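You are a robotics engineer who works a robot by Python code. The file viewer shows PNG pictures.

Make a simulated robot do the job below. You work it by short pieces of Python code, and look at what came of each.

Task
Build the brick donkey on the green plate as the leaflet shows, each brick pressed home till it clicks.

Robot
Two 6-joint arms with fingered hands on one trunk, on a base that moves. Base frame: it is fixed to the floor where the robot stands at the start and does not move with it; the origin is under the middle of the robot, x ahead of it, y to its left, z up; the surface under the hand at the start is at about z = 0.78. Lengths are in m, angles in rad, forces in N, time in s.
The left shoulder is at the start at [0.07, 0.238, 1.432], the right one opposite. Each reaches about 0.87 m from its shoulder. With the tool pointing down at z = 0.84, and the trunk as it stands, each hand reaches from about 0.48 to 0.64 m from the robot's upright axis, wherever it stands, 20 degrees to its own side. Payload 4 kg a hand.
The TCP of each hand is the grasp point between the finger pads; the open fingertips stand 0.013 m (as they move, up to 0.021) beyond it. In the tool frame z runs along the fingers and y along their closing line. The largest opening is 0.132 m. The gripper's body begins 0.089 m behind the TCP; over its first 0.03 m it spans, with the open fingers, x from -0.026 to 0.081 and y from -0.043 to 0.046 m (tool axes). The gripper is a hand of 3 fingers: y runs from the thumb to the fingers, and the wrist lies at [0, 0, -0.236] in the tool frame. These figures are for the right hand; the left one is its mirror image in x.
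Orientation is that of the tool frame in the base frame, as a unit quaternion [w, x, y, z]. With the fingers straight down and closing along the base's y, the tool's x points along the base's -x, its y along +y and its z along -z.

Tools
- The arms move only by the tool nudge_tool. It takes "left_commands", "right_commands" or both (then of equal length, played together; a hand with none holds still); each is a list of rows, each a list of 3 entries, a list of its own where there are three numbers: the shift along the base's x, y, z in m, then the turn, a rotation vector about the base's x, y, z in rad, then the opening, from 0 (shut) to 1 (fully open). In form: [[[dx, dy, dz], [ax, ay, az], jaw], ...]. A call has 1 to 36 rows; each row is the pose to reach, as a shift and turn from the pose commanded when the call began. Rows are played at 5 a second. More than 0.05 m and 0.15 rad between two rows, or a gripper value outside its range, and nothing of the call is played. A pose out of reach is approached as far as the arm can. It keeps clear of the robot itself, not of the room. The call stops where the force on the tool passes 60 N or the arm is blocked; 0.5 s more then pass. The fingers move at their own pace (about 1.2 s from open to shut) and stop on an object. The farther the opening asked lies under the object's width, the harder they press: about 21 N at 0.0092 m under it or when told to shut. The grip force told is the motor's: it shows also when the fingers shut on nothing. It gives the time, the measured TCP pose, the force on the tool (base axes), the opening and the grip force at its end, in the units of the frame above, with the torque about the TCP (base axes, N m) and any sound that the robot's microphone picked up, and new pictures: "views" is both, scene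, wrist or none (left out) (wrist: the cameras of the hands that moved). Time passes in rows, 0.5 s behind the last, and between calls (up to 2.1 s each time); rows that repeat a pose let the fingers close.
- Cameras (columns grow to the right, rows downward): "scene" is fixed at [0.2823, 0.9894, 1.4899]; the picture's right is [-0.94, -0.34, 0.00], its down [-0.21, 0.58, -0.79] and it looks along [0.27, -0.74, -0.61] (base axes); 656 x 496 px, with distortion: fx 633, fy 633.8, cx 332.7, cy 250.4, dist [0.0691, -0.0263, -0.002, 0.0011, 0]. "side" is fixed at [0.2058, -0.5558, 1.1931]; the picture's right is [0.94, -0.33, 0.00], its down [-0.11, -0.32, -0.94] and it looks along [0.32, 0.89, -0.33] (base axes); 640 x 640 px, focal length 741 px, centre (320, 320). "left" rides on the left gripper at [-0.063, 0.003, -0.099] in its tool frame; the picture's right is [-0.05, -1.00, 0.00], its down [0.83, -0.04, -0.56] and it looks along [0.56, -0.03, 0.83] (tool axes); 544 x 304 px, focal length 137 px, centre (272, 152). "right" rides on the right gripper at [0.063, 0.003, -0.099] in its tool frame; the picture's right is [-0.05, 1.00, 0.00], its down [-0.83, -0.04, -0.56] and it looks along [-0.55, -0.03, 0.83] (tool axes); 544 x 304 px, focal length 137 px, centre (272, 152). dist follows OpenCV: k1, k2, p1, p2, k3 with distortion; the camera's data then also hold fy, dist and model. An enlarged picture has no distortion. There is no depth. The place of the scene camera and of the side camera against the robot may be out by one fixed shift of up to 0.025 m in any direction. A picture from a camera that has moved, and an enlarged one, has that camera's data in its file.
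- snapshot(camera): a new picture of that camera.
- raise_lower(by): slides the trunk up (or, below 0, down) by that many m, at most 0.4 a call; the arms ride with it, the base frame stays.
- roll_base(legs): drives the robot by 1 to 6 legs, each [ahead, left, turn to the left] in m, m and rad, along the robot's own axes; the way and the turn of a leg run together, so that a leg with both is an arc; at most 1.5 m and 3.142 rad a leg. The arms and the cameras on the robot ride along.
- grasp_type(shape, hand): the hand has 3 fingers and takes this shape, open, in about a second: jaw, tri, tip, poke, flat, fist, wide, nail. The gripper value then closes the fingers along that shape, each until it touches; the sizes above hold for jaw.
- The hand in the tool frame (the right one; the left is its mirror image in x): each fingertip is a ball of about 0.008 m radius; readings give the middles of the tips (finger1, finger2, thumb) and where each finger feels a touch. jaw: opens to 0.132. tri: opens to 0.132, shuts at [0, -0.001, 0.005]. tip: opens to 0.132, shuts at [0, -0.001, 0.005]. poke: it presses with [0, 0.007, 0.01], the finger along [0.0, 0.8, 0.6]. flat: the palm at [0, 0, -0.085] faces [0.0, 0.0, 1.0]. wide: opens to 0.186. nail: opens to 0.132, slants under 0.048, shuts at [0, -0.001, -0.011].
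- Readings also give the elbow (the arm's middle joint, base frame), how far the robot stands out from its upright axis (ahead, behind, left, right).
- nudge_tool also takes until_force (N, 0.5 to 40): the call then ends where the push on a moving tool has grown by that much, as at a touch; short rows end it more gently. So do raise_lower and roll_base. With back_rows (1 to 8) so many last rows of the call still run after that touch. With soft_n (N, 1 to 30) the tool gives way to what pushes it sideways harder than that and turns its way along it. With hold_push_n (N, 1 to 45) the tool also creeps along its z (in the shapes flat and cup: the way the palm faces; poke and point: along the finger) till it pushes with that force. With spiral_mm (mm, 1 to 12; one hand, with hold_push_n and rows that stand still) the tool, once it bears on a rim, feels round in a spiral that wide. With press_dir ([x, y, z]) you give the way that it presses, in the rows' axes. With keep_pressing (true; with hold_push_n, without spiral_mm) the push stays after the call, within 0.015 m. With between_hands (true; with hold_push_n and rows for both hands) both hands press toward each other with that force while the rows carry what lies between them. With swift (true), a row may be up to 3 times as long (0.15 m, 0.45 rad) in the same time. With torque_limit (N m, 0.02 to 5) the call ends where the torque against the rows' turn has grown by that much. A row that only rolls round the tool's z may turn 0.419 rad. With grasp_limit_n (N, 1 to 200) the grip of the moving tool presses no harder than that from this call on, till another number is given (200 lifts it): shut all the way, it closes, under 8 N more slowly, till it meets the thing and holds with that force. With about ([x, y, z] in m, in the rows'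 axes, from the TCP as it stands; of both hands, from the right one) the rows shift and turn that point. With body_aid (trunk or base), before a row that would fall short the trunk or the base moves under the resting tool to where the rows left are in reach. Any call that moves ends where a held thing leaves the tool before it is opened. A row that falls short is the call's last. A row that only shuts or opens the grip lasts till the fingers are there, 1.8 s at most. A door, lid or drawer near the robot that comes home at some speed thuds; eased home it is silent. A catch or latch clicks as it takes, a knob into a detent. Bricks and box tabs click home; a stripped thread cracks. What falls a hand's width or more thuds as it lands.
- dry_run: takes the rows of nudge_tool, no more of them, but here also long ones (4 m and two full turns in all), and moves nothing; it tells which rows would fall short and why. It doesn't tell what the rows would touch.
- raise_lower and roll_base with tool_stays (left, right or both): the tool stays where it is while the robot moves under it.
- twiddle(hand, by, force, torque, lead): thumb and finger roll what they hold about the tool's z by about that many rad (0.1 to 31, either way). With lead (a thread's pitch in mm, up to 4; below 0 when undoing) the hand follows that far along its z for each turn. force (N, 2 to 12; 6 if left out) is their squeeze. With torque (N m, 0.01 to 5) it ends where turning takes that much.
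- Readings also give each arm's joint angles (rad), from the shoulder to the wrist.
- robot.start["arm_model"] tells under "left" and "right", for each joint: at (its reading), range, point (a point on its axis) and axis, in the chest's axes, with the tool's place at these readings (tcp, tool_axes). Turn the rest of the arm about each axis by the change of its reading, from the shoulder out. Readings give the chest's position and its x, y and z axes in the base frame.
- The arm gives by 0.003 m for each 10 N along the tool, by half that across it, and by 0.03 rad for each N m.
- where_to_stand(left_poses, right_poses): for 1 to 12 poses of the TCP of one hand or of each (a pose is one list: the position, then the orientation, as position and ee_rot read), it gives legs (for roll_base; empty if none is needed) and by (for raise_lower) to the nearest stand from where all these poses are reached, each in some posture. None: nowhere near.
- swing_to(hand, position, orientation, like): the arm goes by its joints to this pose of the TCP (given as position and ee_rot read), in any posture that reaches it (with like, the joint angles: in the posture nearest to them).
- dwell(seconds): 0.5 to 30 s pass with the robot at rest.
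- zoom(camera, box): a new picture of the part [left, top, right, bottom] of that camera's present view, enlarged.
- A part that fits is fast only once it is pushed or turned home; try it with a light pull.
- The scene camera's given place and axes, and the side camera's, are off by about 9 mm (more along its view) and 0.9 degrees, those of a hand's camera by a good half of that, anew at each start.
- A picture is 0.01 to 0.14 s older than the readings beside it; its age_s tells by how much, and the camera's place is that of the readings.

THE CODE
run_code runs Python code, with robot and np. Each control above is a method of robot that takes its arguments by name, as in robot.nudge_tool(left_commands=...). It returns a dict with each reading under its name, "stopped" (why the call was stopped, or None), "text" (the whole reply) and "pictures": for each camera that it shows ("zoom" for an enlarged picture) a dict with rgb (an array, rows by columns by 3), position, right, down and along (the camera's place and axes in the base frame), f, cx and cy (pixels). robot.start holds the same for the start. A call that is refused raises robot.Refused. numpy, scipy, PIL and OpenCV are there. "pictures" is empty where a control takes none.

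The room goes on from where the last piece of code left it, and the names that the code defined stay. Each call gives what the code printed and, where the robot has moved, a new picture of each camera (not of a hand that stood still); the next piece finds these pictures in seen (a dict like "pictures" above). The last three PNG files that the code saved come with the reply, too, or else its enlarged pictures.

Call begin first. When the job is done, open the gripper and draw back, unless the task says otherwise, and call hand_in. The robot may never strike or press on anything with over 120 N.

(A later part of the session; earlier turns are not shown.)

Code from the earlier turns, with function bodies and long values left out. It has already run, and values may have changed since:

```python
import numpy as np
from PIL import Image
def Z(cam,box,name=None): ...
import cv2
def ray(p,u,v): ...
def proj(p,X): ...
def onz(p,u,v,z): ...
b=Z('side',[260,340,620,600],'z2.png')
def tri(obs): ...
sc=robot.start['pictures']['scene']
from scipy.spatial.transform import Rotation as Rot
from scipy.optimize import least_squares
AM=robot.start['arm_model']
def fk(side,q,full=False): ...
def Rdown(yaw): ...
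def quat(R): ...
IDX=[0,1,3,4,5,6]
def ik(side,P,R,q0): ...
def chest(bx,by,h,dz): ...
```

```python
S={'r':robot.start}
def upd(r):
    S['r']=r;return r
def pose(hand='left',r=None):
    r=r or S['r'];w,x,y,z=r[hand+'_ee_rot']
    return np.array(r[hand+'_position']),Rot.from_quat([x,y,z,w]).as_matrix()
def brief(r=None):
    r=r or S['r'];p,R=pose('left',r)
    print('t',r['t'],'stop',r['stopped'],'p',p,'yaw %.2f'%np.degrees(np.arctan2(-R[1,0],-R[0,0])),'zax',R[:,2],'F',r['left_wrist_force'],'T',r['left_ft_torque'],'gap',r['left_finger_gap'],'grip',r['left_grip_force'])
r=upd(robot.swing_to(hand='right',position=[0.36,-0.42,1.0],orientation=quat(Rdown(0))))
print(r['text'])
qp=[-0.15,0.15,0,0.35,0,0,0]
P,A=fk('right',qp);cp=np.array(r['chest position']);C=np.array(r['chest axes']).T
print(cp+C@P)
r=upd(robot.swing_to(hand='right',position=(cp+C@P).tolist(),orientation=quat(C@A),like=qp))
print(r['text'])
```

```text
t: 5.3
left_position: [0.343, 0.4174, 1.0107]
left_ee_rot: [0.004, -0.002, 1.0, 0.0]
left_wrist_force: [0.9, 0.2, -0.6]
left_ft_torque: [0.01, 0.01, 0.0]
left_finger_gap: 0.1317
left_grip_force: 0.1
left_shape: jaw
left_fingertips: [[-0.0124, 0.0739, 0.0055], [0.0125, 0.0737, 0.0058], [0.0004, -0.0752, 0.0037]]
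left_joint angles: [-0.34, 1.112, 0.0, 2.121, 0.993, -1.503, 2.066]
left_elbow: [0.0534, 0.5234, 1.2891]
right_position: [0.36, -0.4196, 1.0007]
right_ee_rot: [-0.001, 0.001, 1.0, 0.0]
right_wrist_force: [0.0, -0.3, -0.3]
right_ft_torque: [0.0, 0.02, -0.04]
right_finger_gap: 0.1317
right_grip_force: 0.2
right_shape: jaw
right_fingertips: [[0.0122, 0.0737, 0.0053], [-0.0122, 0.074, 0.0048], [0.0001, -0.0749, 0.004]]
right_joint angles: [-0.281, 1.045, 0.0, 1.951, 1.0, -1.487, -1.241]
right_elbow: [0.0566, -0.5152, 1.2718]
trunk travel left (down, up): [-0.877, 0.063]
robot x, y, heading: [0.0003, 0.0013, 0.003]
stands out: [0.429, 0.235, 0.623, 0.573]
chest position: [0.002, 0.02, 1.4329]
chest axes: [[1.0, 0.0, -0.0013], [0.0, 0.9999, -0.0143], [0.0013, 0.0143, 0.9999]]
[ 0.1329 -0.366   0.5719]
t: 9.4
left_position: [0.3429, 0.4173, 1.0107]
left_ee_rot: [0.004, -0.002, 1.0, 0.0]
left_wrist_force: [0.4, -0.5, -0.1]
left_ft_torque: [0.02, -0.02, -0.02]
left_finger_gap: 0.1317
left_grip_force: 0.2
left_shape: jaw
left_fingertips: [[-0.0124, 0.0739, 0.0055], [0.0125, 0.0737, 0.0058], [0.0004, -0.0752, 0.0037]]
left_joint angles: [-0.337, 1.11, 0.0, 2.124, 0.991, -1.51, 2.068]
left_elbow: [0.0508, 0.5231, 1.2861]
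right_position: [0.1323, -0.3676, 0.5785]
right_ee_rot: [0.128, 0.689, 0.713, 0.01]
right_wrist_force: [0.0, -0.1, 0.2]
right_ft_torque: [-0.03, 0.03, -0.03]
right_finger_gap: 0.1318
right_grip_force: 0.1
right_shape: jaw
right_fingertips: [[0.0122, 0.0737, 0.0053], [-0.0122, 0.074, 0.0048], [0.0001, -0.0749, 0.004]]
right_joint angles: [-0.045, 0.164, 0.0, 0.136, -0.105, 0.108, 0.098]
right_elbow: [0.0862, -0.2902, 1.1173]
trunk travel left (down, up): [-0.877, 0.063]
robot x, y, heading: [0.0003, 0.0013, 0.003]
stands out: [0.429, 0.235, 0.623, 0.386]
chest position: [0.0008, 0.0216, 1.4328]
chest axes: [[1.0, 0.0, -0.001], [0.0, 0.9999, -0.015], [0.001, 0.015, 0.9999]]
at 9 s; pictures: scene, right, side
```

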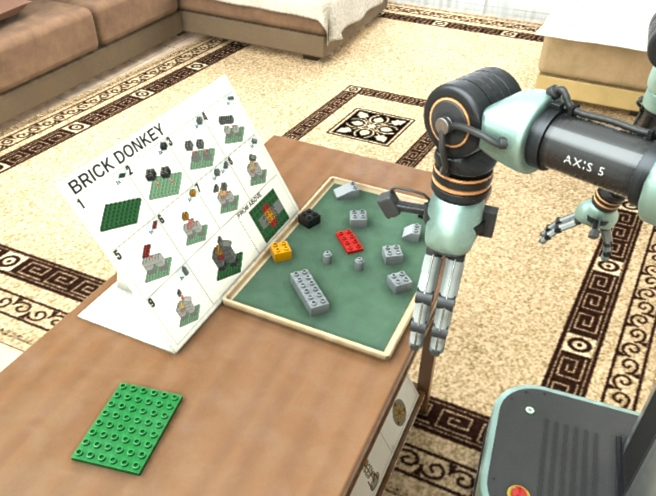

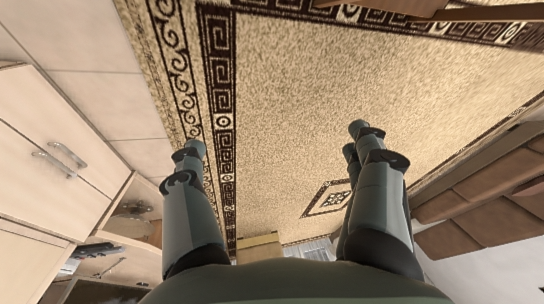

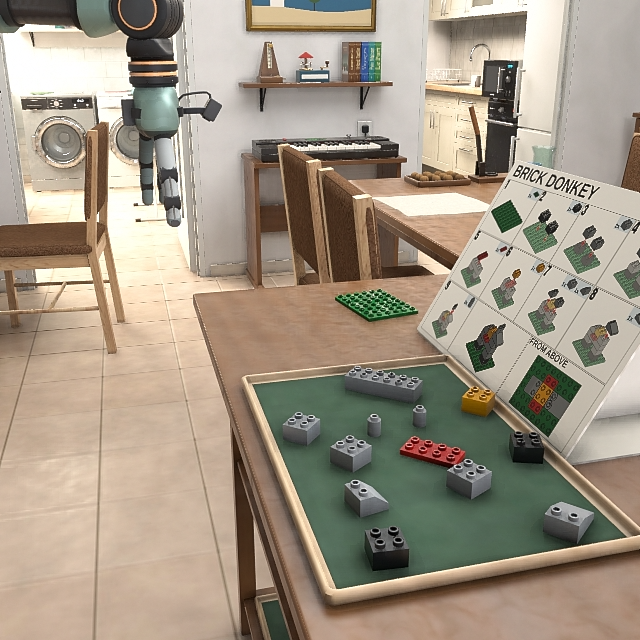

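```python
S['jaw']=1.0
def rows_to(dp,dR,jaw,step=0.03,astep=0.12,hold=0,j0=None):
    n=max(1,int(np.ceil(max(np.linalg.norm(dp)/step,np.linalg.norm(dR)/astep))))
    rows=[]
    for i in range(1,n+1):
        s=i/n
        rows.append([(np.array(dp)*s).tolist(),(np.array(dR)*s).tolist(),float(jaw)])
    return rows+[rows[-1]]*hold
def move(dp=(0,0,0),dR=(0,0,0),jaw=None,step=0.03,astep=0.12,hold=0,**kw):
    if jaw is None: jaw=S['jaw']
    S['jaw']=jaw
    return upd(robot.nudge_tool(left_commands=rows_to(np.array(dp,float),np.array(dR,float),jaw,step,astep,hold),**kw))
def goto(p=None,R=None,jaw=None,step=0.03,astep=0.12,hold=1,**kw):
    p0,R0=pose()
    dp=np.zeros(3) if p is None else np.array(p)-p0
    dR=np.zeros(3) if R is None else Rot.from_matrix(R@R0.T).as_rotvec()
    return move(dp,dR,jaw,step,astep,hold,**kw)
def base_to(x,y,h=0.0,**kw):
    bx,by,bh=S['r']['robot x, y, heading']
    d=np.array([x-bx,y-by]);c_,s_=np.cos(bh),np.sin(bh)
    legs=[[float(c_*d[0]+s_*d[1]),float(-s_*d[0]+c_*d[1]),0.0]]
    if abs(h-bh)>0.02: legs.append([0.0,0.0,float(h-bh)])
    r=upd(robot.roll_base(legs=legs,**kw));print('base',r['robot x, y, heading'],r['stopped'])
    return r
upd(robot.nudge_tool(right_commands=[[[0,0,0],[0,0,0],0.2]]))
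goto([0.50,0.36,1.04],Rdown(np.radians(-85)));brief();print(S['r']['left_joint angles'])
base_to(0.12,0.28);brief()
upd(robot.raise_lower(by=-0.11));brief()
print(S['r']['text'])
```

```text
t 15.7 stop None p [0.4997 0.3598 1.0391] yaw -84.73 zax [ 0.0028  0.0001 -1.    ] F [-0.1, -0.6, -0.8] T [0.02, 0.02, 0.03] gap 0.1317 grip 0.0
[0.358, 0.34, 0.0, 1.7, 0.342, -2.044, 0.131]
base [0.1187, 0.2827, 0.006] None
t 18.4 stop None p [0.6176 0.6463 1.0397] yaw -84.32 zax [ 0.0012  0.0043 -1.    ] F [-0.6, 0.5, -0.3] T [0.01, 0.01, 0.01] gap 0.1317 grip 0.1
t 20.2 stop None p [0.6171 0.6473 0.9299] yaw -84.41 zax [ 0.0085  0.0004 -1.    ] F [-0.6, -0.6, -0.5] T [0.0, 0.0, -0.01] gap 0.1317 grip 0.1
t: 20.2
left_position: [0.6171, 0.6473, 0.9299]
left_ee_rot: [0.003, 0.672, 0.741, 0.003]
left_wrist_force: [-0.6, -0.6, -0.5]
left_ft_torque: [0.0, 0.0, -0.01]
left_finger_gap: 0.1317
left_grip_force: 0.1
left_shape: jaw
left_fingertips: [[-0.0124, 0.0739, 0.0055], [0.0125, 0.0737, 0.0058], [0.0004, -0.0752, 0.0037]]
left_joint angles: [0.354, 0.356, 0.0, 1.703, 0.363, -2.042, 0.138]
left_elbow: [0.3196, 0.6355, 1.0494]
right_position: [0.2547, -0.0786, 0.4707]
right_ee_rot: [0.126, 0.688, 0.715, 0.014]
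right_wrist_force: [0.5, 0.5, -0.3]
right_ft_torque: [0.04, 0.0, 0.0]
right_finger_gap: 0.0262
right_grip_force: 0.1
right_shape: jaw
right_fingertips: [[0.0116, 0.02, 0.0052], [-0.0121, 0.0213, 0.005], [-0.0003, -0.022, 0.0043]]
right_joint angles: [-0.175, 0.155, 0.0, 0.394, 0.096, -0.019, -0.084]
right_elbow: [0.1654, -0.0027, 1.0031]
trunk travel left (down, up): [-0.767, 0.173]
robot x, y, heading: [0.1187, 0.2828, 0.006]
stands out: [0.585, 0.261, 0.423, 0.383]
chest position: [0.1217, 0.3003, 1.3231]
chest axes: [[1.0, 0.0062, -0.0024], [-0.0062, 0.9999, -0.0133], [0.0023, 0.0134, 0.9999]]
at 20 s; pictures: scene, right, left, side
```

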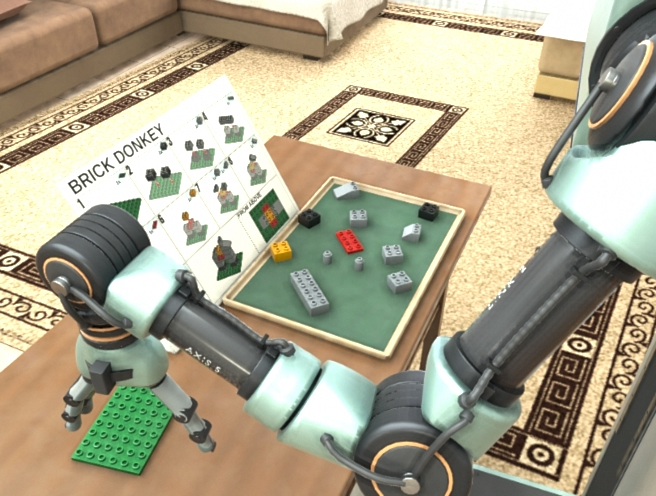

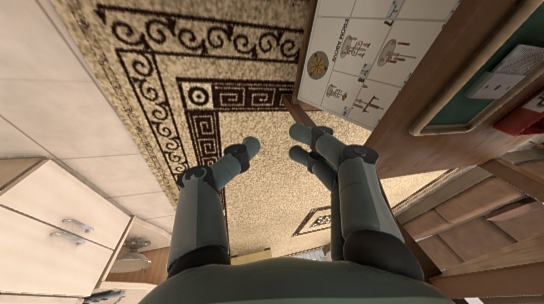

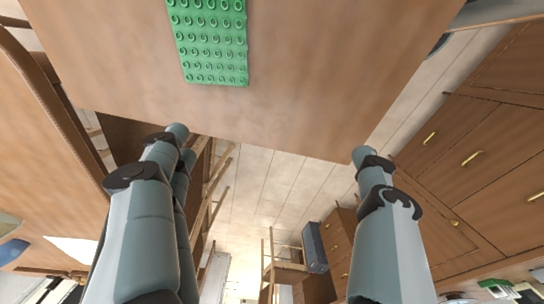

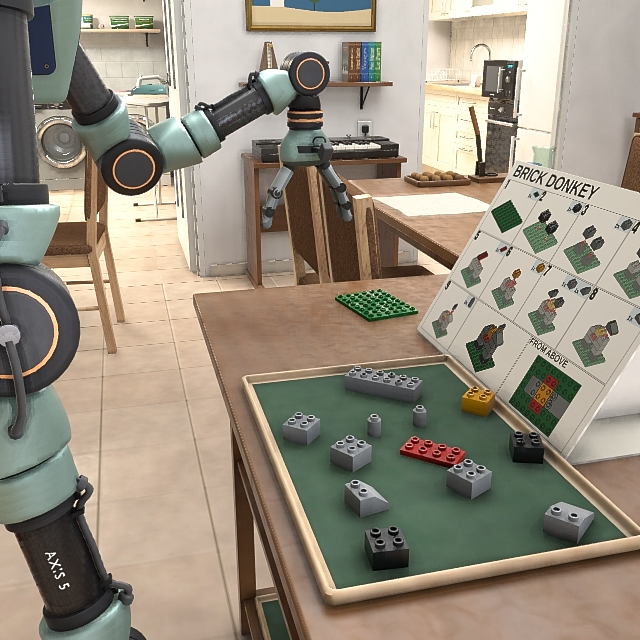

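```python
goto([0.712,0.60,0.86],Rdown(np.radians(-85)));brief();print(S['r']['left_joint angles'])
p=Z('left',[150,0,394,200],'z1.png');print({k:v for k,v in p.items() if k!='rgb'},p['rgb'].shape)
```

```text
t 21.9 stop None p [0.7137 0.5984 0.8603] yaw -84.89 zax [ 0.0001 -0.0028 -1.    ] F [-0.4, -0.4, -0.4] T [0.02, -0.02, 0.03] gap 0.1317 grip 0.2
[0.609, 0.126, 0.0, 1.126, 0.094, -1.733, 0.028]
{'position': array([0.7215, 0.5385, 0.9586]), 'right': array([-0.9899, -0.1412, -0.0013]), 'down': array([-0.1184,  0.8251,  0.5524]), 'along': array([-0.077 ,  0.547 , -0.8336]), 'f': 208.1, 'cx': 272.0, 'cy': 231.0, 'age_s': 0.045} (304, 544, 3)
at 22 s; pictures: scene, right, left, side, z1.png
```

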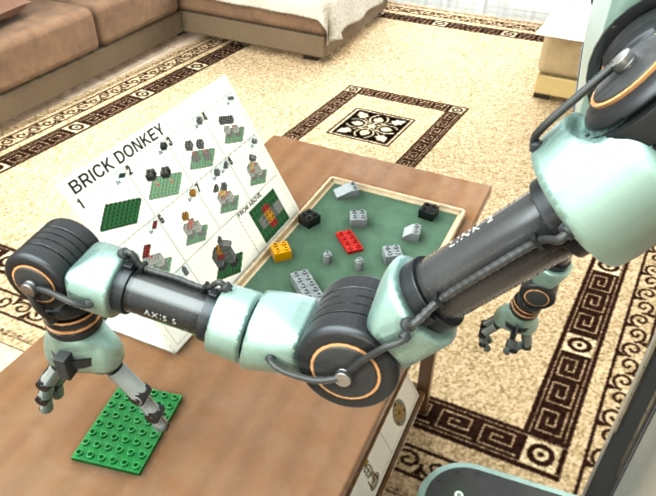

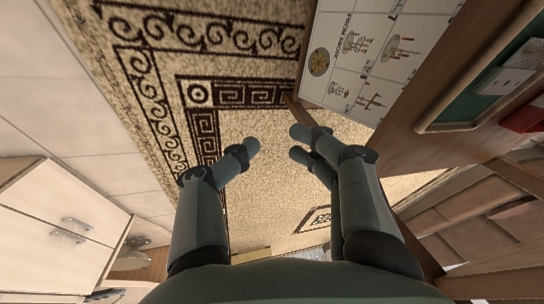

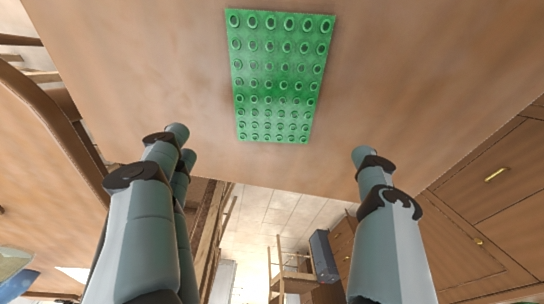

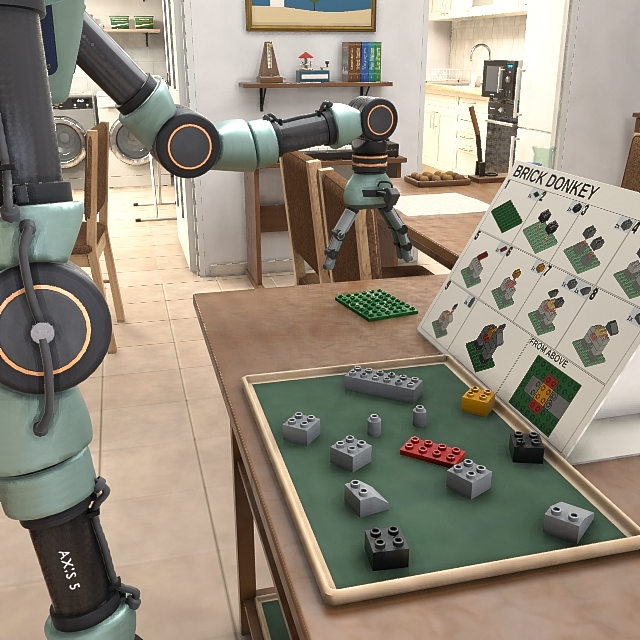

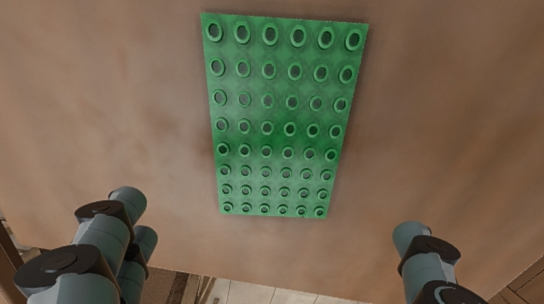

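```python
CAL={}   # camera corrections
def grab(cam,pts,zf=4.0,pad=4):
    """tiles of camera cam covering the world points pts"""
    base=robot.snapshot(camera=cam)['pictures'][cam]
    h,w=base['rgb'].shape[:2]
    uv=proj(fix(base,cam),np.array(pts))
    u0,v0=np.maximum(uv.min(0)-pad,0);u1,v1=np.minimum(uv.max(0)+pad,[w,h])
    tw,th=int(w/zf),int(h/zf)
    nu=max(1,int(np.ceil((u1-u0-6)/(tw-6))));nv=max(1,int(np.ceil((v1-v0-6)/(th-6))))
    us=np.linspace(u0,u1-tw,nu) if nu>1 else [(u0+u1-tw)/2]
    vs=np.linspace(v0,v1-th,nv) if nv>1 else [(v0+v1-th)/2]
    T=[]
    for u in us:
        for v in vs:
            uu=int(np.clip(round(u),0,w-tw));vv=int(np.clip(round(v),0,h-th))
            T.append(fix(Z(cam,[uu,vv,uu+tw,vv+th]),cam))
    return T
def fix(p,cam):
    p=dict(p);p['cam']=cam
    M=np.array([p['right'],p['down'],p['along']]).T
    U,_,Vt=np.linalg.svd(M);M=U@Vt
    p['raw']=(np.array(p['position']),M)
    return refix(p)
def refix(p):
    pos,M=p['raw'];c=CAL.get(p['cam'],np.zeros(6))
    p['position']=pos+M@c[:3]
    M=M@Rot.from_rotvec(c[3:6]).as_matrix()
    p['right'],p['down'],p['along']=M.T
    return p
def sample(T,X):
    out=np.zeros(X.shape[:-1]+(3,),np.uint8);best=np.full(X.shape[:-1],0.0)
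    for t in T:
        uv=proj(t,X).astype(np.float32);h,w=t['rgb'].shape[:2]
        m=np.minimum(np.minimum(uv[...,0],w-uv[...,0]),np.minimum(uv[...,1],h-uv[...,1]))
        im=cv2.remap(t['rgb'],uv[...,0]-0.5,uv[...,1]-0.5,cv2.INTER_LINEAR)
        s=m>best;out[s]=im[s];best[s]=m[s]
    return out
def ortho(T,c,ex,ey,hw,hh,res=0.0002):
    """picture right = ex, picture up = ey"""
    nx,ny=int(round(hw/res)),int(round(hh/res))
    gx,gy=np.meshgrid(np.arange(-nx,nx+1)*res,-np.arange(-ny,ny+1)*res)
    X=np.array(c)+gx[...,None]*np.array(ex)+gy[...,None]*np.array(ey)
    return sample(T,X)
def axes(a): return np.array([np.cos(a),np.sin(a),0]),np.array([-np.sin(a),np.cos(a),0])
def boxpts(c,ex,ey,hw,hh): return [np.array(c)+i*hw*np.array(ex)+j*hh*np.array(ey) for i in(-1,1) for j in (-1,1)]
ex,ey=axes(np.radians(5.5));pc=np.array([0.716,0.585,0.79])
T=grab('left',boxpts(pc,ex,ey,0.06,0.075),5)
print(len(T))
Image.fromarray(ortho(T,pc,ex,ey,0.06,0.075)).save('z1.png')
Image.fromarray(T[len(T)//2]['rgb']).save('z2.png')
```

```text
6
at 22 s; pictures: z1.png, z2.png
```

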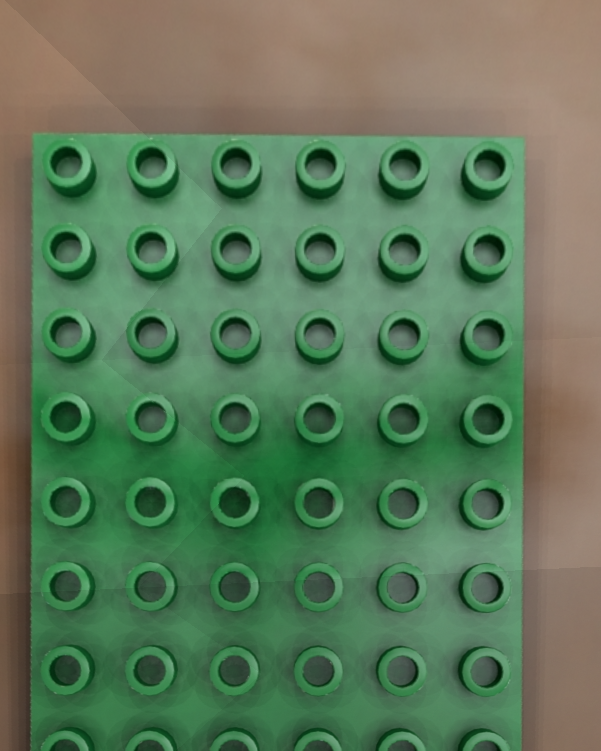

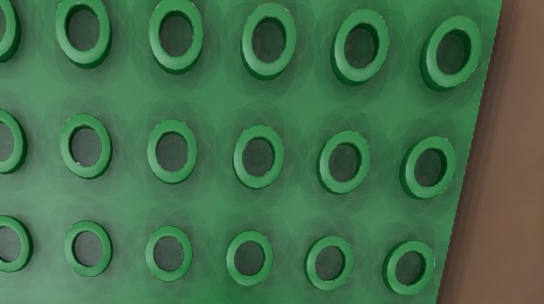

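```python
pc=np.array([0.713,0.568,0.79])
views=[]
def addview():
    upd(robot.dwell(seconds=0.6))
    T=grab('left',boxpts(pc,ex,ey,0.06,0.075),4)
    views.append((pose(),T));brief()
addview()
for P,yaw,tilt in [((0.712,0.575,0.825),-85,(0,0,0)),((0.70,0.58,0.91),-85,(0,0,0)),((0.70,0.58,0.86),-130,(0,0,0)),((0.72,0.57,0.86),-175,(0,0,0)),((0.70,0.58,0.86),-40,(0,0,0)),((0.69,0.57,0.86),5,(0,0,0)),((0.705,0.56,0.86),50,(0,0,0)),((0.71,0.55,0.85),85,(0,0,0)),((0.70,0.58,0.86),0,(0,0,0))][:-1]:
    goto(P,Rdown(np.radians(yaw)));addview()
goto((0.71,0.59,0.86),Rdown(np.radians(0)));goto((0.71,0.59,0.86),Rdown(np.radians(-85)));addview()
ims=[ortho(T,pc,ex,ey,0.06,0.075,0.0004) for _,T in views]
Image.fromarray(np.vstack([np.hstack(ims[:5]),np.hstack(ims[5:10])])).save('z1.png')
```

```text
t 22.5 stop None p [0.7139 0.5979 0.8602] yaw -84.89 zax [ 0.0001 -0.0028 -1.    ] F [-0.3, -0.5, 0.3] T [0.02, 0.01, 0.02] gap 0.1317 grip 0.0
t 24.7 stop None p [0.7112 0.5764 0.8249] yaw -84.73 zax [-0.003   0.0027 -1.    ] F [0.1, 0.1, 0.3] T [0.0, 0.02, 0.0] gap 0.1317 grip 0.1
t 26.5 stop None p [0.6991 0.5797 0.9096] yaw -85.22 zax [ 0.0015 -0.0014 -1.    ] F [0.5, 0.8, 0.4] T [-0.02, -0.03, 0.02] gap 0.1317 grip 0.1
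t 28.8 stop None p [0.7009 0.5802 0.8585] yaw -130.10 zax [-0.0017  0.0036 -1.    ] F [-0.2, -0.1, -0.4] T [0.01, 0.04, 0.04] gap 0.1317 grip 0.0
t 31.2 stop None p [0.7189 0.5721 0.8605] yaw -174.84 zax [-0.0017 -0.0061 -1.    ] F [0.1, 0.1, 1.3] T [0.0, 0.0, -0.02] gap 0.1317 grip 0.0
t 36.2 stop None p [0.7007 0.5792 0.8601] yaw -39.99 zax [-0.0026 -0.0012 -1.    ] F [-0.1, 0.0, 0.9] T [-0.03, -0.03, 0.01] gap 0.1317 grip 0.0
t 38.6 stop None p [0.6892 0.5696 0.8596] yaw 4.70 zax [-0.004  -0.0002 -1.    ] F [0.0, 0.1, -0.1] T [0.03, -0.03, -0.02] gap 0.1317 grip 0.0
t 41.0 stop None p [0.7053 0.5592 0.8607] yaw 50.16 zax [-0.0017  0.0036 -1.    ] F [-0.2, 0.0, 0.5] T [-0.03, 0.03, 0.0] gap 0.1317 grip 0.0
t 43.5 stop None p [0.71   0.5521 0.8494] yaw 84.32 zax [-0.0016 -0.0042 -1.    ] F [0.5, 0.6, 0.5] T [0.0, -0.02, 0.02] gap 0.1317 grip 0.1
t 50.2 stop None p [0.7098 0.5904 0.8607] yaw -84.89 zax [-0.004  -0.0044 -1.    ] F [-0.4, -0.4, -1.2] T [-0.02, -0.01, 0.02] gap 0.1317 grip 0.0
at 50 s; pictures: scene, left, side, z1.png
```

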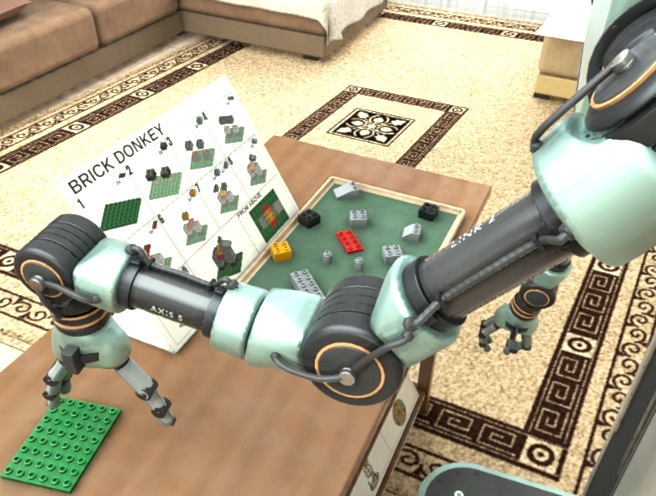

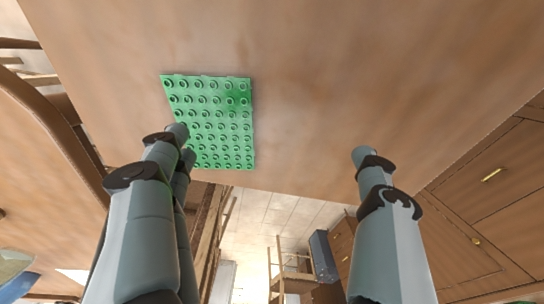

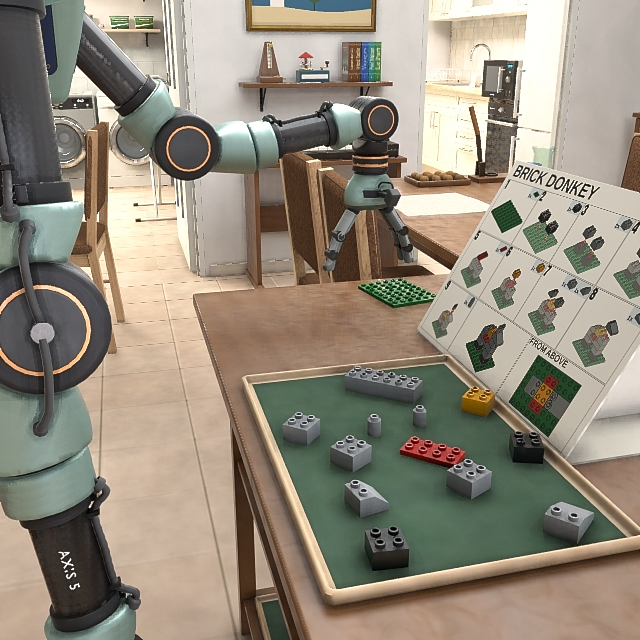

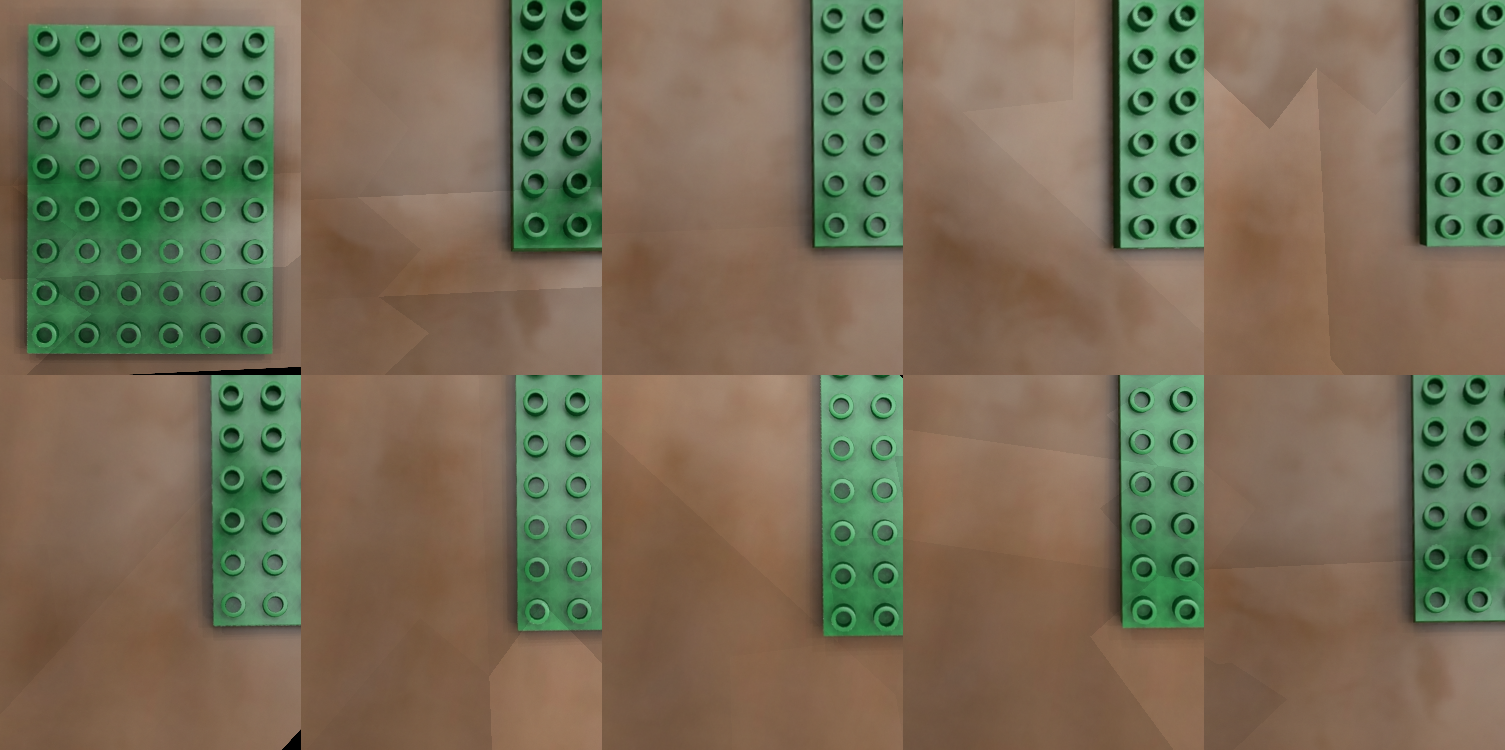

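```python
pc=np.array([0.785,0.62,0.79])
T=grab('scene',boxpts(pc,ex,ey,0.06,0.075),4)
Image.fromarray(ortho(T,pc,ex,ey,0.08,0.1,0.0004)).save('z1.png')
pr=Z('right',[240,0,544,170],'z2.png');print({k:v for k,v in pr.items() if k!='rgb'})
ps=Z('scene',[300,300,560,496],'z3.png')
```

```text
{'position': array([ 0.2371, -0.0048,  0.554 ]), 'right': array([0.9793, 0.0021, 0.2022]), 'down': array([-0.137 , -0.728 ,  0.6716]), 'along': array([ 0.1487, -0.6855, -0.7127]), 'f': 244.8, 'cx': 57.6, 'cy': 271.8, 'age_s': 0.041}
at 50 s; pictures: z1.png, z2.png, z3.png
```

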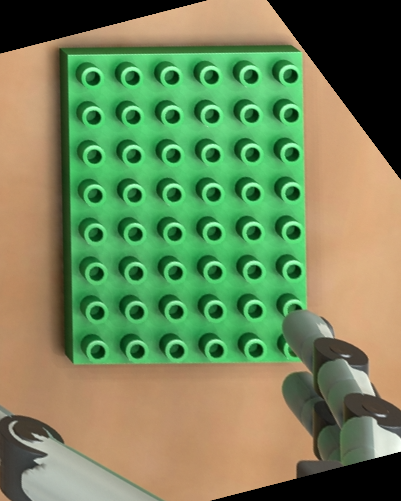

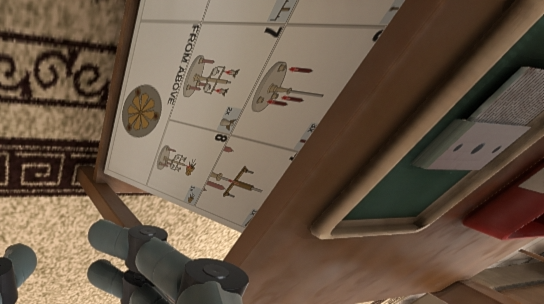

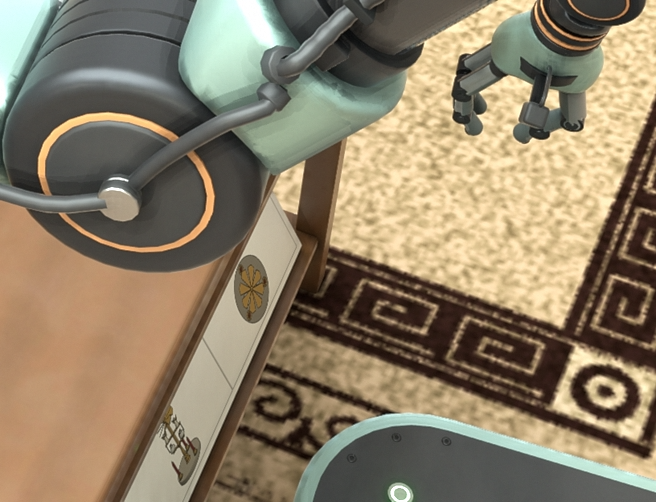

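```python
print(tri([(pr,104,181),(ps,301,245)]),tri([(pr,97,180),(ps,317,240)]))
for z in (0.15,0.2,0.25): print(z,onz(pr,97,180,z),onz(pr,125,0,z),onz(ps,317,240,z),onz(ps,207,500,z))
print(onz(pr,82,175,0),onz(ps,318,293,0))
s2=robot.snapshot(camera='scene')['pictures']['scene']
print('top edge',onz(s2,490,186,0.78),onz(s2,345,490,0.78))
print(S['r']['stands out'])
```

```text
(array([ 0.464 , -0.2505, -0.0025]), [np.float64(0.00587726418934905), np.float64(0.005877264189348986)]) (array([ 0.442 , -0.241 ,  0.0189]), [np.float64(0.0005691296161065163), np.float64(0.0005691296161065076)])
0.15 [ 0.3921 -0.1835  0.15  ] [0.4014 0.0307 0.15  ] [ 0.4273 -0.1309  0.15  ] [0.4515 0.1943 0.15  ]
0.2 [ 0.373  -0.1613  0.2   ] [0.3811 0.0263 0.2   ] [ 0.4219 -0.0891  0.2   ] [0.4452 0.224  0.2   ]
0.25 [ 0.3538 -0.1392  0.25  ] [0.3607 0.0219 0.25  ] [ 0.4165 -0.0473  0.25  ] [0.4389 0.2537 0.25  ]
[ 0.4108 -0.2346  0.    ] [ 0.4248 -0.1825  0.    ]
top edge [ 0.3579 -0.1874  0.78  ] [0.4159 0.577  0.78  ]
[0.677, 0.261, 0.343, 0.388]
at 50 s; pictures: none, as the robot has not moved
```

```python
goto((0.69,0.56,0.93),Rdown(np.radians(-82)))
base_to(0.13,0.36,-0.07)
base_to(0.165,0.37,-0.07)
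upd(robot.raise_lower(by=-0.03));brief()
pc=np.array([0.782,0.622,0.793])
views=[]
for P,yaw in [((0.78,0.645,0.86),-85),((0.78,0.63,0.835),-85),((0.77,0.64,0.91),-85),((0.77,0.63,0.86),-130),((0.78,0.62,0.86),-175),((0.76,0.64,0.86),-40),((0.76,0.62,0.86),5),((0.765,0.60,0.86),50),((0.775,0.60,0.85),85)]:
    goto(P,Rdown(np.radians(yaw)));addview()
goto((0.77,0.62,0.86),Rdown(np.radians(0)));goto((0.78,0.64,0.85),Rdown(np.radians(-85)));addview()
print(S['r']['left_joint angles'])
ims=[ortho(T,pc,ex,ey,0.06,0.075,0.0004) for _,T in views]
Image.fromarray(np.vstack([np.hstack(ims[:5]),np.hstack(ims[5:10])])).save('z1.png')
```

```text
base [0.1291, 0.3584, -0.069] None
base [0.1671, 0.3681, -0.067] None
t 56.0 stop None p [0.7541 0.601  0.8989] yaw -86.60 zax [ 0.0057  0.0002 -1.    ] F [-0.6, 0.9, -0.6] T [0.0, 0.0, 0.02] gap 0.1317 grip 0.0
t 58.3 stop None p [0.7796 0.6476 0.8609] yaw -85.22 zax [ 0.0028  0.0001 -1.    ] F [0.6, 0.4, 0.0] T [0.0, -0.01, -0.02] gap 0.1317 grip 0.1
t 59.7 stop None p [0.7811 0.6298 0.8351] yaw -85.22 zax [ 0.0028  0.0001 -1.    ] F [-0.3, -0.1, 0.0] T [-0.02, 0.03, 0.02] gap 0.1317 grip 0.0
t 61.6 stop None p [0.7706 0.6394 0.9087] yaw -84.73 zax [-0.007  -0.0017 -1.    ] F [-0.2, 0.4, 0.2] T [0.01, -0.01, 0.0] gap 0.1317 grip 0.1
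t 64.0 stop None p [0.7686 0.6293 0.8604] yaw -129.84 zax [-0.0018 -0.0008 -1.    ] F [0.2, -0.3, -1.0] T [0.02, -0.01, 0.0] gap 0.1317 grip 0.0
t 66.5 stop None p [0.7801 0.6208 0.8589] yaw -175.19 zax [-0.0017 -0.0081 -1.    ] F [0.3, 0.6, 0.0] T [0.0, -0.01, 0.0] gap 0.1317 grip 0.0
t 71.5 stop None p [0.76   0.6406 0.8603] yaw -39.88 zax [-0.007  -0.0017 -1.    ] F [1.1, 0.2, -0.1] T [0.0, 0.0, -0.03] gap 0.1317 grip 0.1
t 73.9 stop None p [0.7608 0.6189 0.8627] yaw 5.04 zax [-0.006  -0.0003 -1.    ] F [-0.7, 0.2, -1.0] T [-0.01, -0.04, 0.0] gap 0.1317 grip 0.1
t 76.4 stop None p [0.7637 0.6014 0.858 ] yaw 49.80 zax [ 0.0001  0.0045 -1.    ] F [0.4, -0.2, 0.3] T [-0.04, -0.01, 0.0] gap 0.1317 grip 0.0
t 78.5 stop None p [0.7737 0.5996 0.8519] yaw 80.10 zax [-0.001   0.0044 -1.    ] F [0.5, 0.8, 0.0] T [0.01, 0.03, 0.0] gap 0.1317 grip 0.0
t 85.3 stop None p [0.7799 0.6402 0.8485] yaw -84.97 zax [ 0.  0. -1.] F [0.1, -0.4, 0.2] T [0.0, 0.0, 0.01] gap 0.1317 grip 0.1
[0.62, 0.162, 0.0, 1.157, 0.134, -1.778, 0.093]
at 85 s; pictures: scene, right, left, side, z1.png
```

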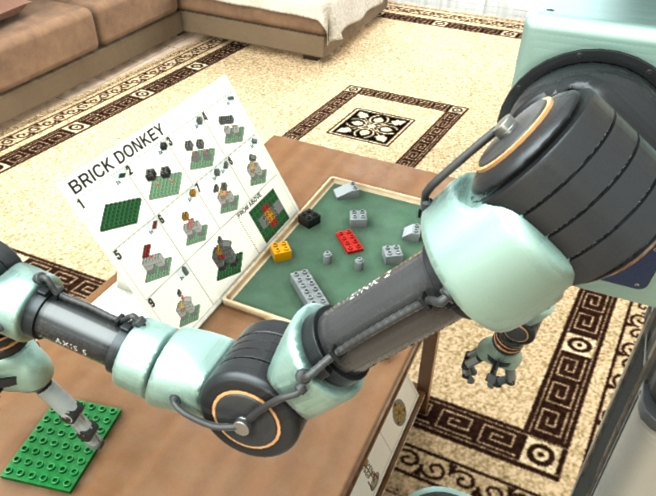

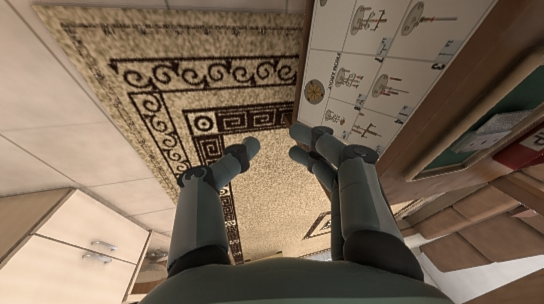

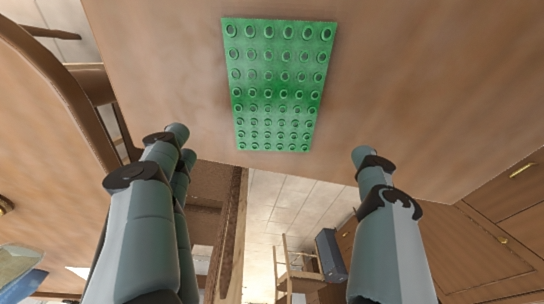

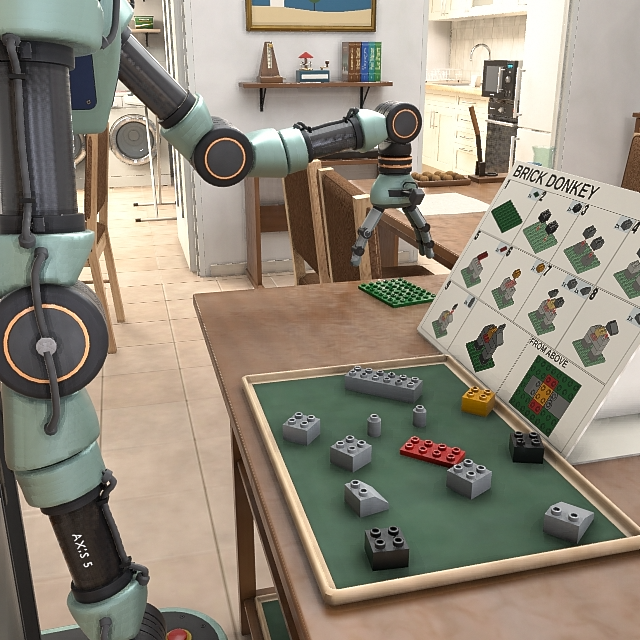

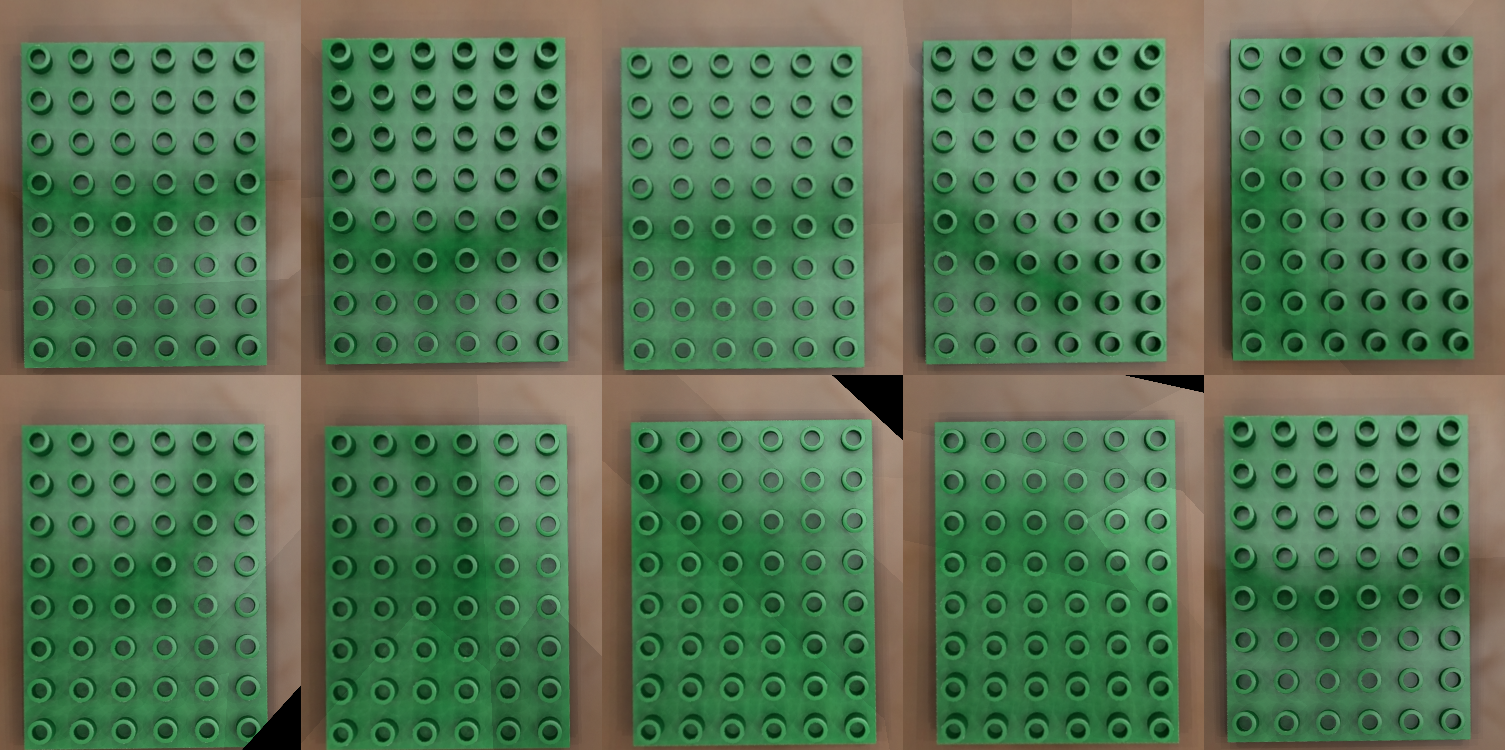

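```python
from scipy.ndimage import gaussian_filter, maximum_filter, map_coordinates
from scipy.signal import fftconvolve
def ringscore(im,res,radii=(0.003,)):
    g=np.log(im.astype(float).mean(-1)+12)
    gx=gaussian_filter(g,0.9,order=(0,1));gy=gaussian_filter(g,0.9,order=(1,0))
    z=(gx+1j*gy);m=np.abs(z)
    w=z*z/(m*m+0.012**2)
    tot=0
    for r in radii:
        R=r/res;n=int(R+4)
        yy,xx=np.mgrid[-n:n+1,-n:n+1];rr=np.hypot(xx,yy)+1e-9
        k=np.exp(-(rr-R)**2/(2*0.9**2));k/=k.sum()
        K=k*np.conj((xx+1j*yy)/rr)**2
        tot=tot+fftconvolve(w,K,mode='same').real
    return tot/len(radii)
def peak(sc_,x,y,win):
    h,w=sc_.shape;x0,x1=int(max(1,x-win)),int(min(w-1,x+win+1));y0,y1=int(max(1,y-win)),int(min(h-1,y+win+1))
    if x1<=x0 or y1<=y0: return x,y,0
    s=sc_[y0:y1,x0:x1];j,i=np.unravel_index(s.argmax(),s.shape);i+=x0;j+=y0
    def sub(a,b,c): 
        d=a-2*b+c;return 0 if d>=0 else float(np.clip(0.5*(a-c)/d,-1,1))
    return i+sub(*sc_[j,i-1:i+2]),j+sub(*sc_[j-1:j+2,i]),sc_[j,i]
im=ortho(views[1][1],pc,ex,ey,0.06,0.075,0.0002)
for r in np.arange(0.0026,0.0053,0.0002):
    s=ringscore(im,0.0002,(r,));mx=(s==maximum_filter(s,41));print(round(r,4),np.sort(s[mx])[-48:].mean().round(3),end='; ')
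```

```text
0.0026 0.618; 0.0028 0.709; 0.003 0.815; 0.0032 0.874; 0.0034 0.805; 0.0036 0.747; 0.0038 0.77; 0.004 0.791; 0.0042 0.776; 0.0044 0.759; 0.0046 0.767; 0.0048 0.76; 0.005 0.741; 0.0052 0.717;
at 85 s; pictures: none, as the robot has not moved
```

```python
PITCH=0.016
GRID=np.array([[(i-2.5)*PITCH,(j-3.5)*PITCH,0] for j in range(8) for i in range(6)])
def detect(T,c,ex,ey,loc,rin=0.0031,search=0.006,win=0.002,res=0.0002,thr=0.55,scale=1.0,show=None):
    """find stud tops near c+loc (loc in ex,ey); returns indices and world points on that plane"""
    loc=np.array(loc)[:,:2]*scale
    hw,hh=np.abs(loc[:,0]).max()+search+0.010,np.abs(loc[:,1]).max()+search+0.010
    im=ortho(T,c,ex,ey,hw,hh,res);s=ringscore(im,res,(rin,))
    cy,cx=(im.shape[0]-1)/2,(im.shape[1]-1)/2
    px=np.c_[cx+loc[:,0]/res,cy-loc[:,1]/res]
    sm=maximum_filter(s,max(1,int(win/res)));n=int(search/res)
    acc=np.zeros((2*n+1,2*n+1))
    for x,y in np.round(px).astype(int): acc+=np.maximum(sm[y-n:y+n+1,x-n:x+n+1],0)**2
    acc=gaussian_filter(acc,2)
    j,i=np.unravel_index(acc.argmax(),acc.shape);px=px+[i-n,j-n]
    idx=[];W=[];sco=[]
    vis=im.copy()
    for k,(x,y) in enumerate(px):
        x,y,v=peak(s,x,y,win/res)
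        if v>thr:
            idx.append(k);sco.append(v);W.append(np.array(c)+(x-cx)*res*ex+(cy-y)*res*ey)
            cv2.circle(vis,(int(x*16),int(y*16)),int(rin/res*16),(255,0,255),1,cv2.LINE_AA,4)
    S['vis']=vis;S['sco']=np.array(sco)
    if show: Image.fromarray(vis).save(show)
    return np.array(idx,int),np.array(W)
def norm_xy(t,W):
    d=W-t['position'];return np.c_[d@t['right'],d@t['down']]/(d@t['along'])[:,None]
def pnp(obj,xy,R0,t0):
    def f(x):
        P=obj@(Rot.from_rotvec(x[:3]).as_matrix()@R0).T+x[3:]
        return ((P[:,:2]/P[:,2:]-xy)*t0[2]*1000).ravel()
    s=least_squares(f,np.r_[0,0,0,t0],loss='soft_l1',f_scale=0.1)
    return Rot.from_rotvec(s.x[:3]).as_matrix()@R0,s.x[3:],np.median(np.abs(s.fun))
def camM(t): return np.array([t['right'],t['down'],t['along']]).T
PV=[]
for (p_,R_),T in views:
    idx,W=detect(T,pc,ex,ey,GRID,rin=0.0032,search=0.0078,scale=1.03)
    t=T[0];M=camM(t)
    Rc,tc,e=pnp(GRID[idx],norm_xy(t,W),M.T@np.c_[ex,ey,[0,0,1]],M.T@(pc-t['position']))
    PV.append((t['raw'],Rc,tc))
    print(len(idx),round(e,3),t['position']+M@tc,np.degrees(Rot.from_matrix(M@Rc).as_rotvec()),'cam in tool',R_.T@(t['position']-p_))
def f(x):
    o=[]
    for (pos,M),Rc,tc in PV:
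        M2=M@Rot.from_rotvec(x[3:6]).as_matrix()
        o+=list((pos+M@x[:3]+M2@tc-x[6:9])/0.0005)+list(Rot.from_matrix(M2@Rc@Rot.from_euler('z',-x[9]).as_matrix()).as_rotvec()/0.003)
    o.append((PV[0][0][1]@x[:3])[2]/0.005)
    return np.array(o)
s=least_squares(f,np.r_[np.zeros(6),pc,0.1]);print(s.x,np.degrees(s.x[9]));print(s.fun[:-1].reshape(-1,6).round(1))
```

```text
48 0.027 [0.7804 0.6144 0.7999] [0.3183 0.4004 6.0312] cam in tool [-0.0628  0.0048 -0.0987]
48 0.02 [0.7803 0.6156 0.7995] [0.3841 0.4026 6.1012] cam in tool [-0.0617  0.0032 -0.0987]
48 0.027 [0.779  0.6132 0.7988] [0.2449 0.3829 6.011 ] cam in tool [-0.0649  0.0037 -0.0983]
48 0.02 [0.7787 0.6155 0.7993] [0.5418 0.1151 6.0638] cam in tool [-0.063   0.0025 -0.098 ]
48 0.015 [0.781  0.6171 0.7989] [ 0.5122 -0.333   5.9637] cam in tool [-0.0626  0.0033 -0.0991]
42 0.017 [0.7795 0.6281 0.7996] [-0.1635  0.4322  6.0828] cam in tool [-0.0641  0.0027 -0.0998]
42 0.018 [0.7802 0.6283 0.7995] [-0.4342  0.2837  6.0419] cam in tool [-0.0612  0.002  -0.0979]
42 0.019 [0.7814 0.6306 0.7992] [-0.6182 -0.0928  6.2028] cam in tool [-0.0619  0.0032 -0.0987]
42 0.017 [0.7821 0.6308 0.7985] [-0.6079 -0.427   6.0923] cam in tool [-0.0625  0.0024 -0.0976]
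48 0.019 [0.7802 0.6147 0.8001] [0.3906 0.4016 6.0629] cam in tool [-0.0615  0.0036 -0.1001]
[-0.0002  0.009  -0.0023  0.0058  0.0423 -0.0772  0.7786  0.6228  0.806   0.1935] 11.08825552358663
[[ 0.2 -7.7  1.1  0.  -0.3 -0.2]
 [-3.6 -5.1  0.1  0.4 -0.2  0.2]
 [-3.4 -9.  -0.9 -0.1 -0.4 -0.3]
 [ 2.4  0.4 -0.1  0.   0.1 -0. ]
 [14.5 -1.8 -1.1  0.4  0.1 -0.6]
 [-9.4 13.8  0.7 -0.1 -0.6  0.1]
 [-7.8  5.3  0.5  0.3 -0.1 -0.2]
 [ 0.6  5.3 -0.1 -0.4 -0.2  0.8]
 [ 8.2  5.8 -1.7 -1.  -0.6  0.2]
 [-1.7 -7.   1.5  0.5 -0.3 -0. ]]
at 85 s; pictures: none, as the robot has not moved
```

```python
pc=np.array([0.7805,0.615,0.7993]);ex,ey=axes(np.radians(6.05))
PV=[]
for (p_,R_),T in views:
    idx,W=detect(T,pc,ex,ey,GRID,rin=0.0031,search=0.005)
    t=T[0];M=camM(t)
    Rc,tc,e=pnp(GRID[idx],norm_xy(t,W),M.T@np.c_[ex,ey,[0,0,1]],M.T@(pc-t['position']))
    PV.append((t['raw'],Rc,tc))
    print(len(idx),round(e,3),t['position']+M@tc,np.degrees(Rot.from_matrix(M@Rc).as_rotvec()))
def f(x,k=None):
    o=[]
    for (pos,M),Rc,tc in PV:
        M2=M@Rot.from_rotvec(x[3:6]).as_matrix()
        o+=list((pos+M@x[:3]+M2@tc*(x[10] if len(x)>10 else 1)-x[6:9])/0.0005)+list(Rot.from_matrix(M2@Rc@Rot.from_euler('z',-x[9]).as_matrix()).as_rotvec()/0.002)
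    o.append((PV[0][0][1]@x[:3])[2]/0.005)
    return np.array(o)
s=least_squares(f,np.r_[np.zeros(6),pc,0.1,1]);print(s.x,np.degrees(s.x[9]))
s=least_squares(f,np.r_[np.zeros(6),pc,0.1]);print(s.x,np.degrees(s.x[9]));print(s.fun[:-1].reshape(-1,6).round(1))
print(np.mean([R_.T@(T[0]['raw'][0]-p_) for (p_,R_),T in views],0))
CALx=s.x.copy()
```

```text
48 0.025 [0.7804 0.6144 0.7999] [0.3224 0.3897 6.0286]
48 0.02 [0.7803 0.6156 0.7995] [0.3817 0.3726 6.0867]
48 0.025 [0.779  0.6132 0.7988] [0.2418 0.3668 6.0127]
48 0.021 [0.7787 0.6155 0.7993] [0.5435 0.1169 6.0634]
48 0.016 [0.781  0.6171 0.7989] [ 0.5213 -0.3258  5.9614]
48 0.021 [0.7812 0.6122 0.7997] [-0.1491  0.5134  6.089 ]
48 0.02 [0.7819 0.6124 0.7997] [-0.4651  0.226   6.0469]
48 0.021 [0.7832 0.6147 0.7994] [-0.6266 -0.1242  6.2112]
48 0.019 [0.7838 0.6149 0.7987] [-0.545  -0.4169  6.0899]
48 0.017 [0.7802 0.6147 0.8001] [0.3802 0.4039 6.0614]
[-0.0011  0.002   0.      0.006  -0.0026 -0.0096  0.7816  0.615   0.8011  0.1124  0.9948] 6.437921894420946
[-0.0011  0.0018 -0.0001  0.006  -0.0026 -0.0096  0.7817  0.615   0.8003  0.1125] 6.443289957455174
[[ 1.6  0.3  1.1  0.1 -0.6 -0.3]
 [ 0.7  3.   0.1  0.7 -0.7  0.2]
 [-0.5 -2.4 -1.  -0.5 -0.8 -0.4]
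 [-2.  -0.3 -0.1  0.   0.1 -0. ]
 [ 0.2  0.7 -1.1  0.6 -0.1 -0.9]
 [ 0.9 -1.6  0.6 -0.3 -0.3  0.2]
 [-1.1 -1.2  0.5 -0.  -0.7 -0.2]
 [-0.8  1.1 -0.  -0.7 -0.3  1.3]
 [ 0.2 -0.6 -1.6 -1.1 -0.6  0.2]
 [ 0.8  1.   1.5  0.6 -0.4 -0. ]]
[-0.0626  0.0031 -0.0987]
at 85 s; pictures: none, as the robot has not moved
```

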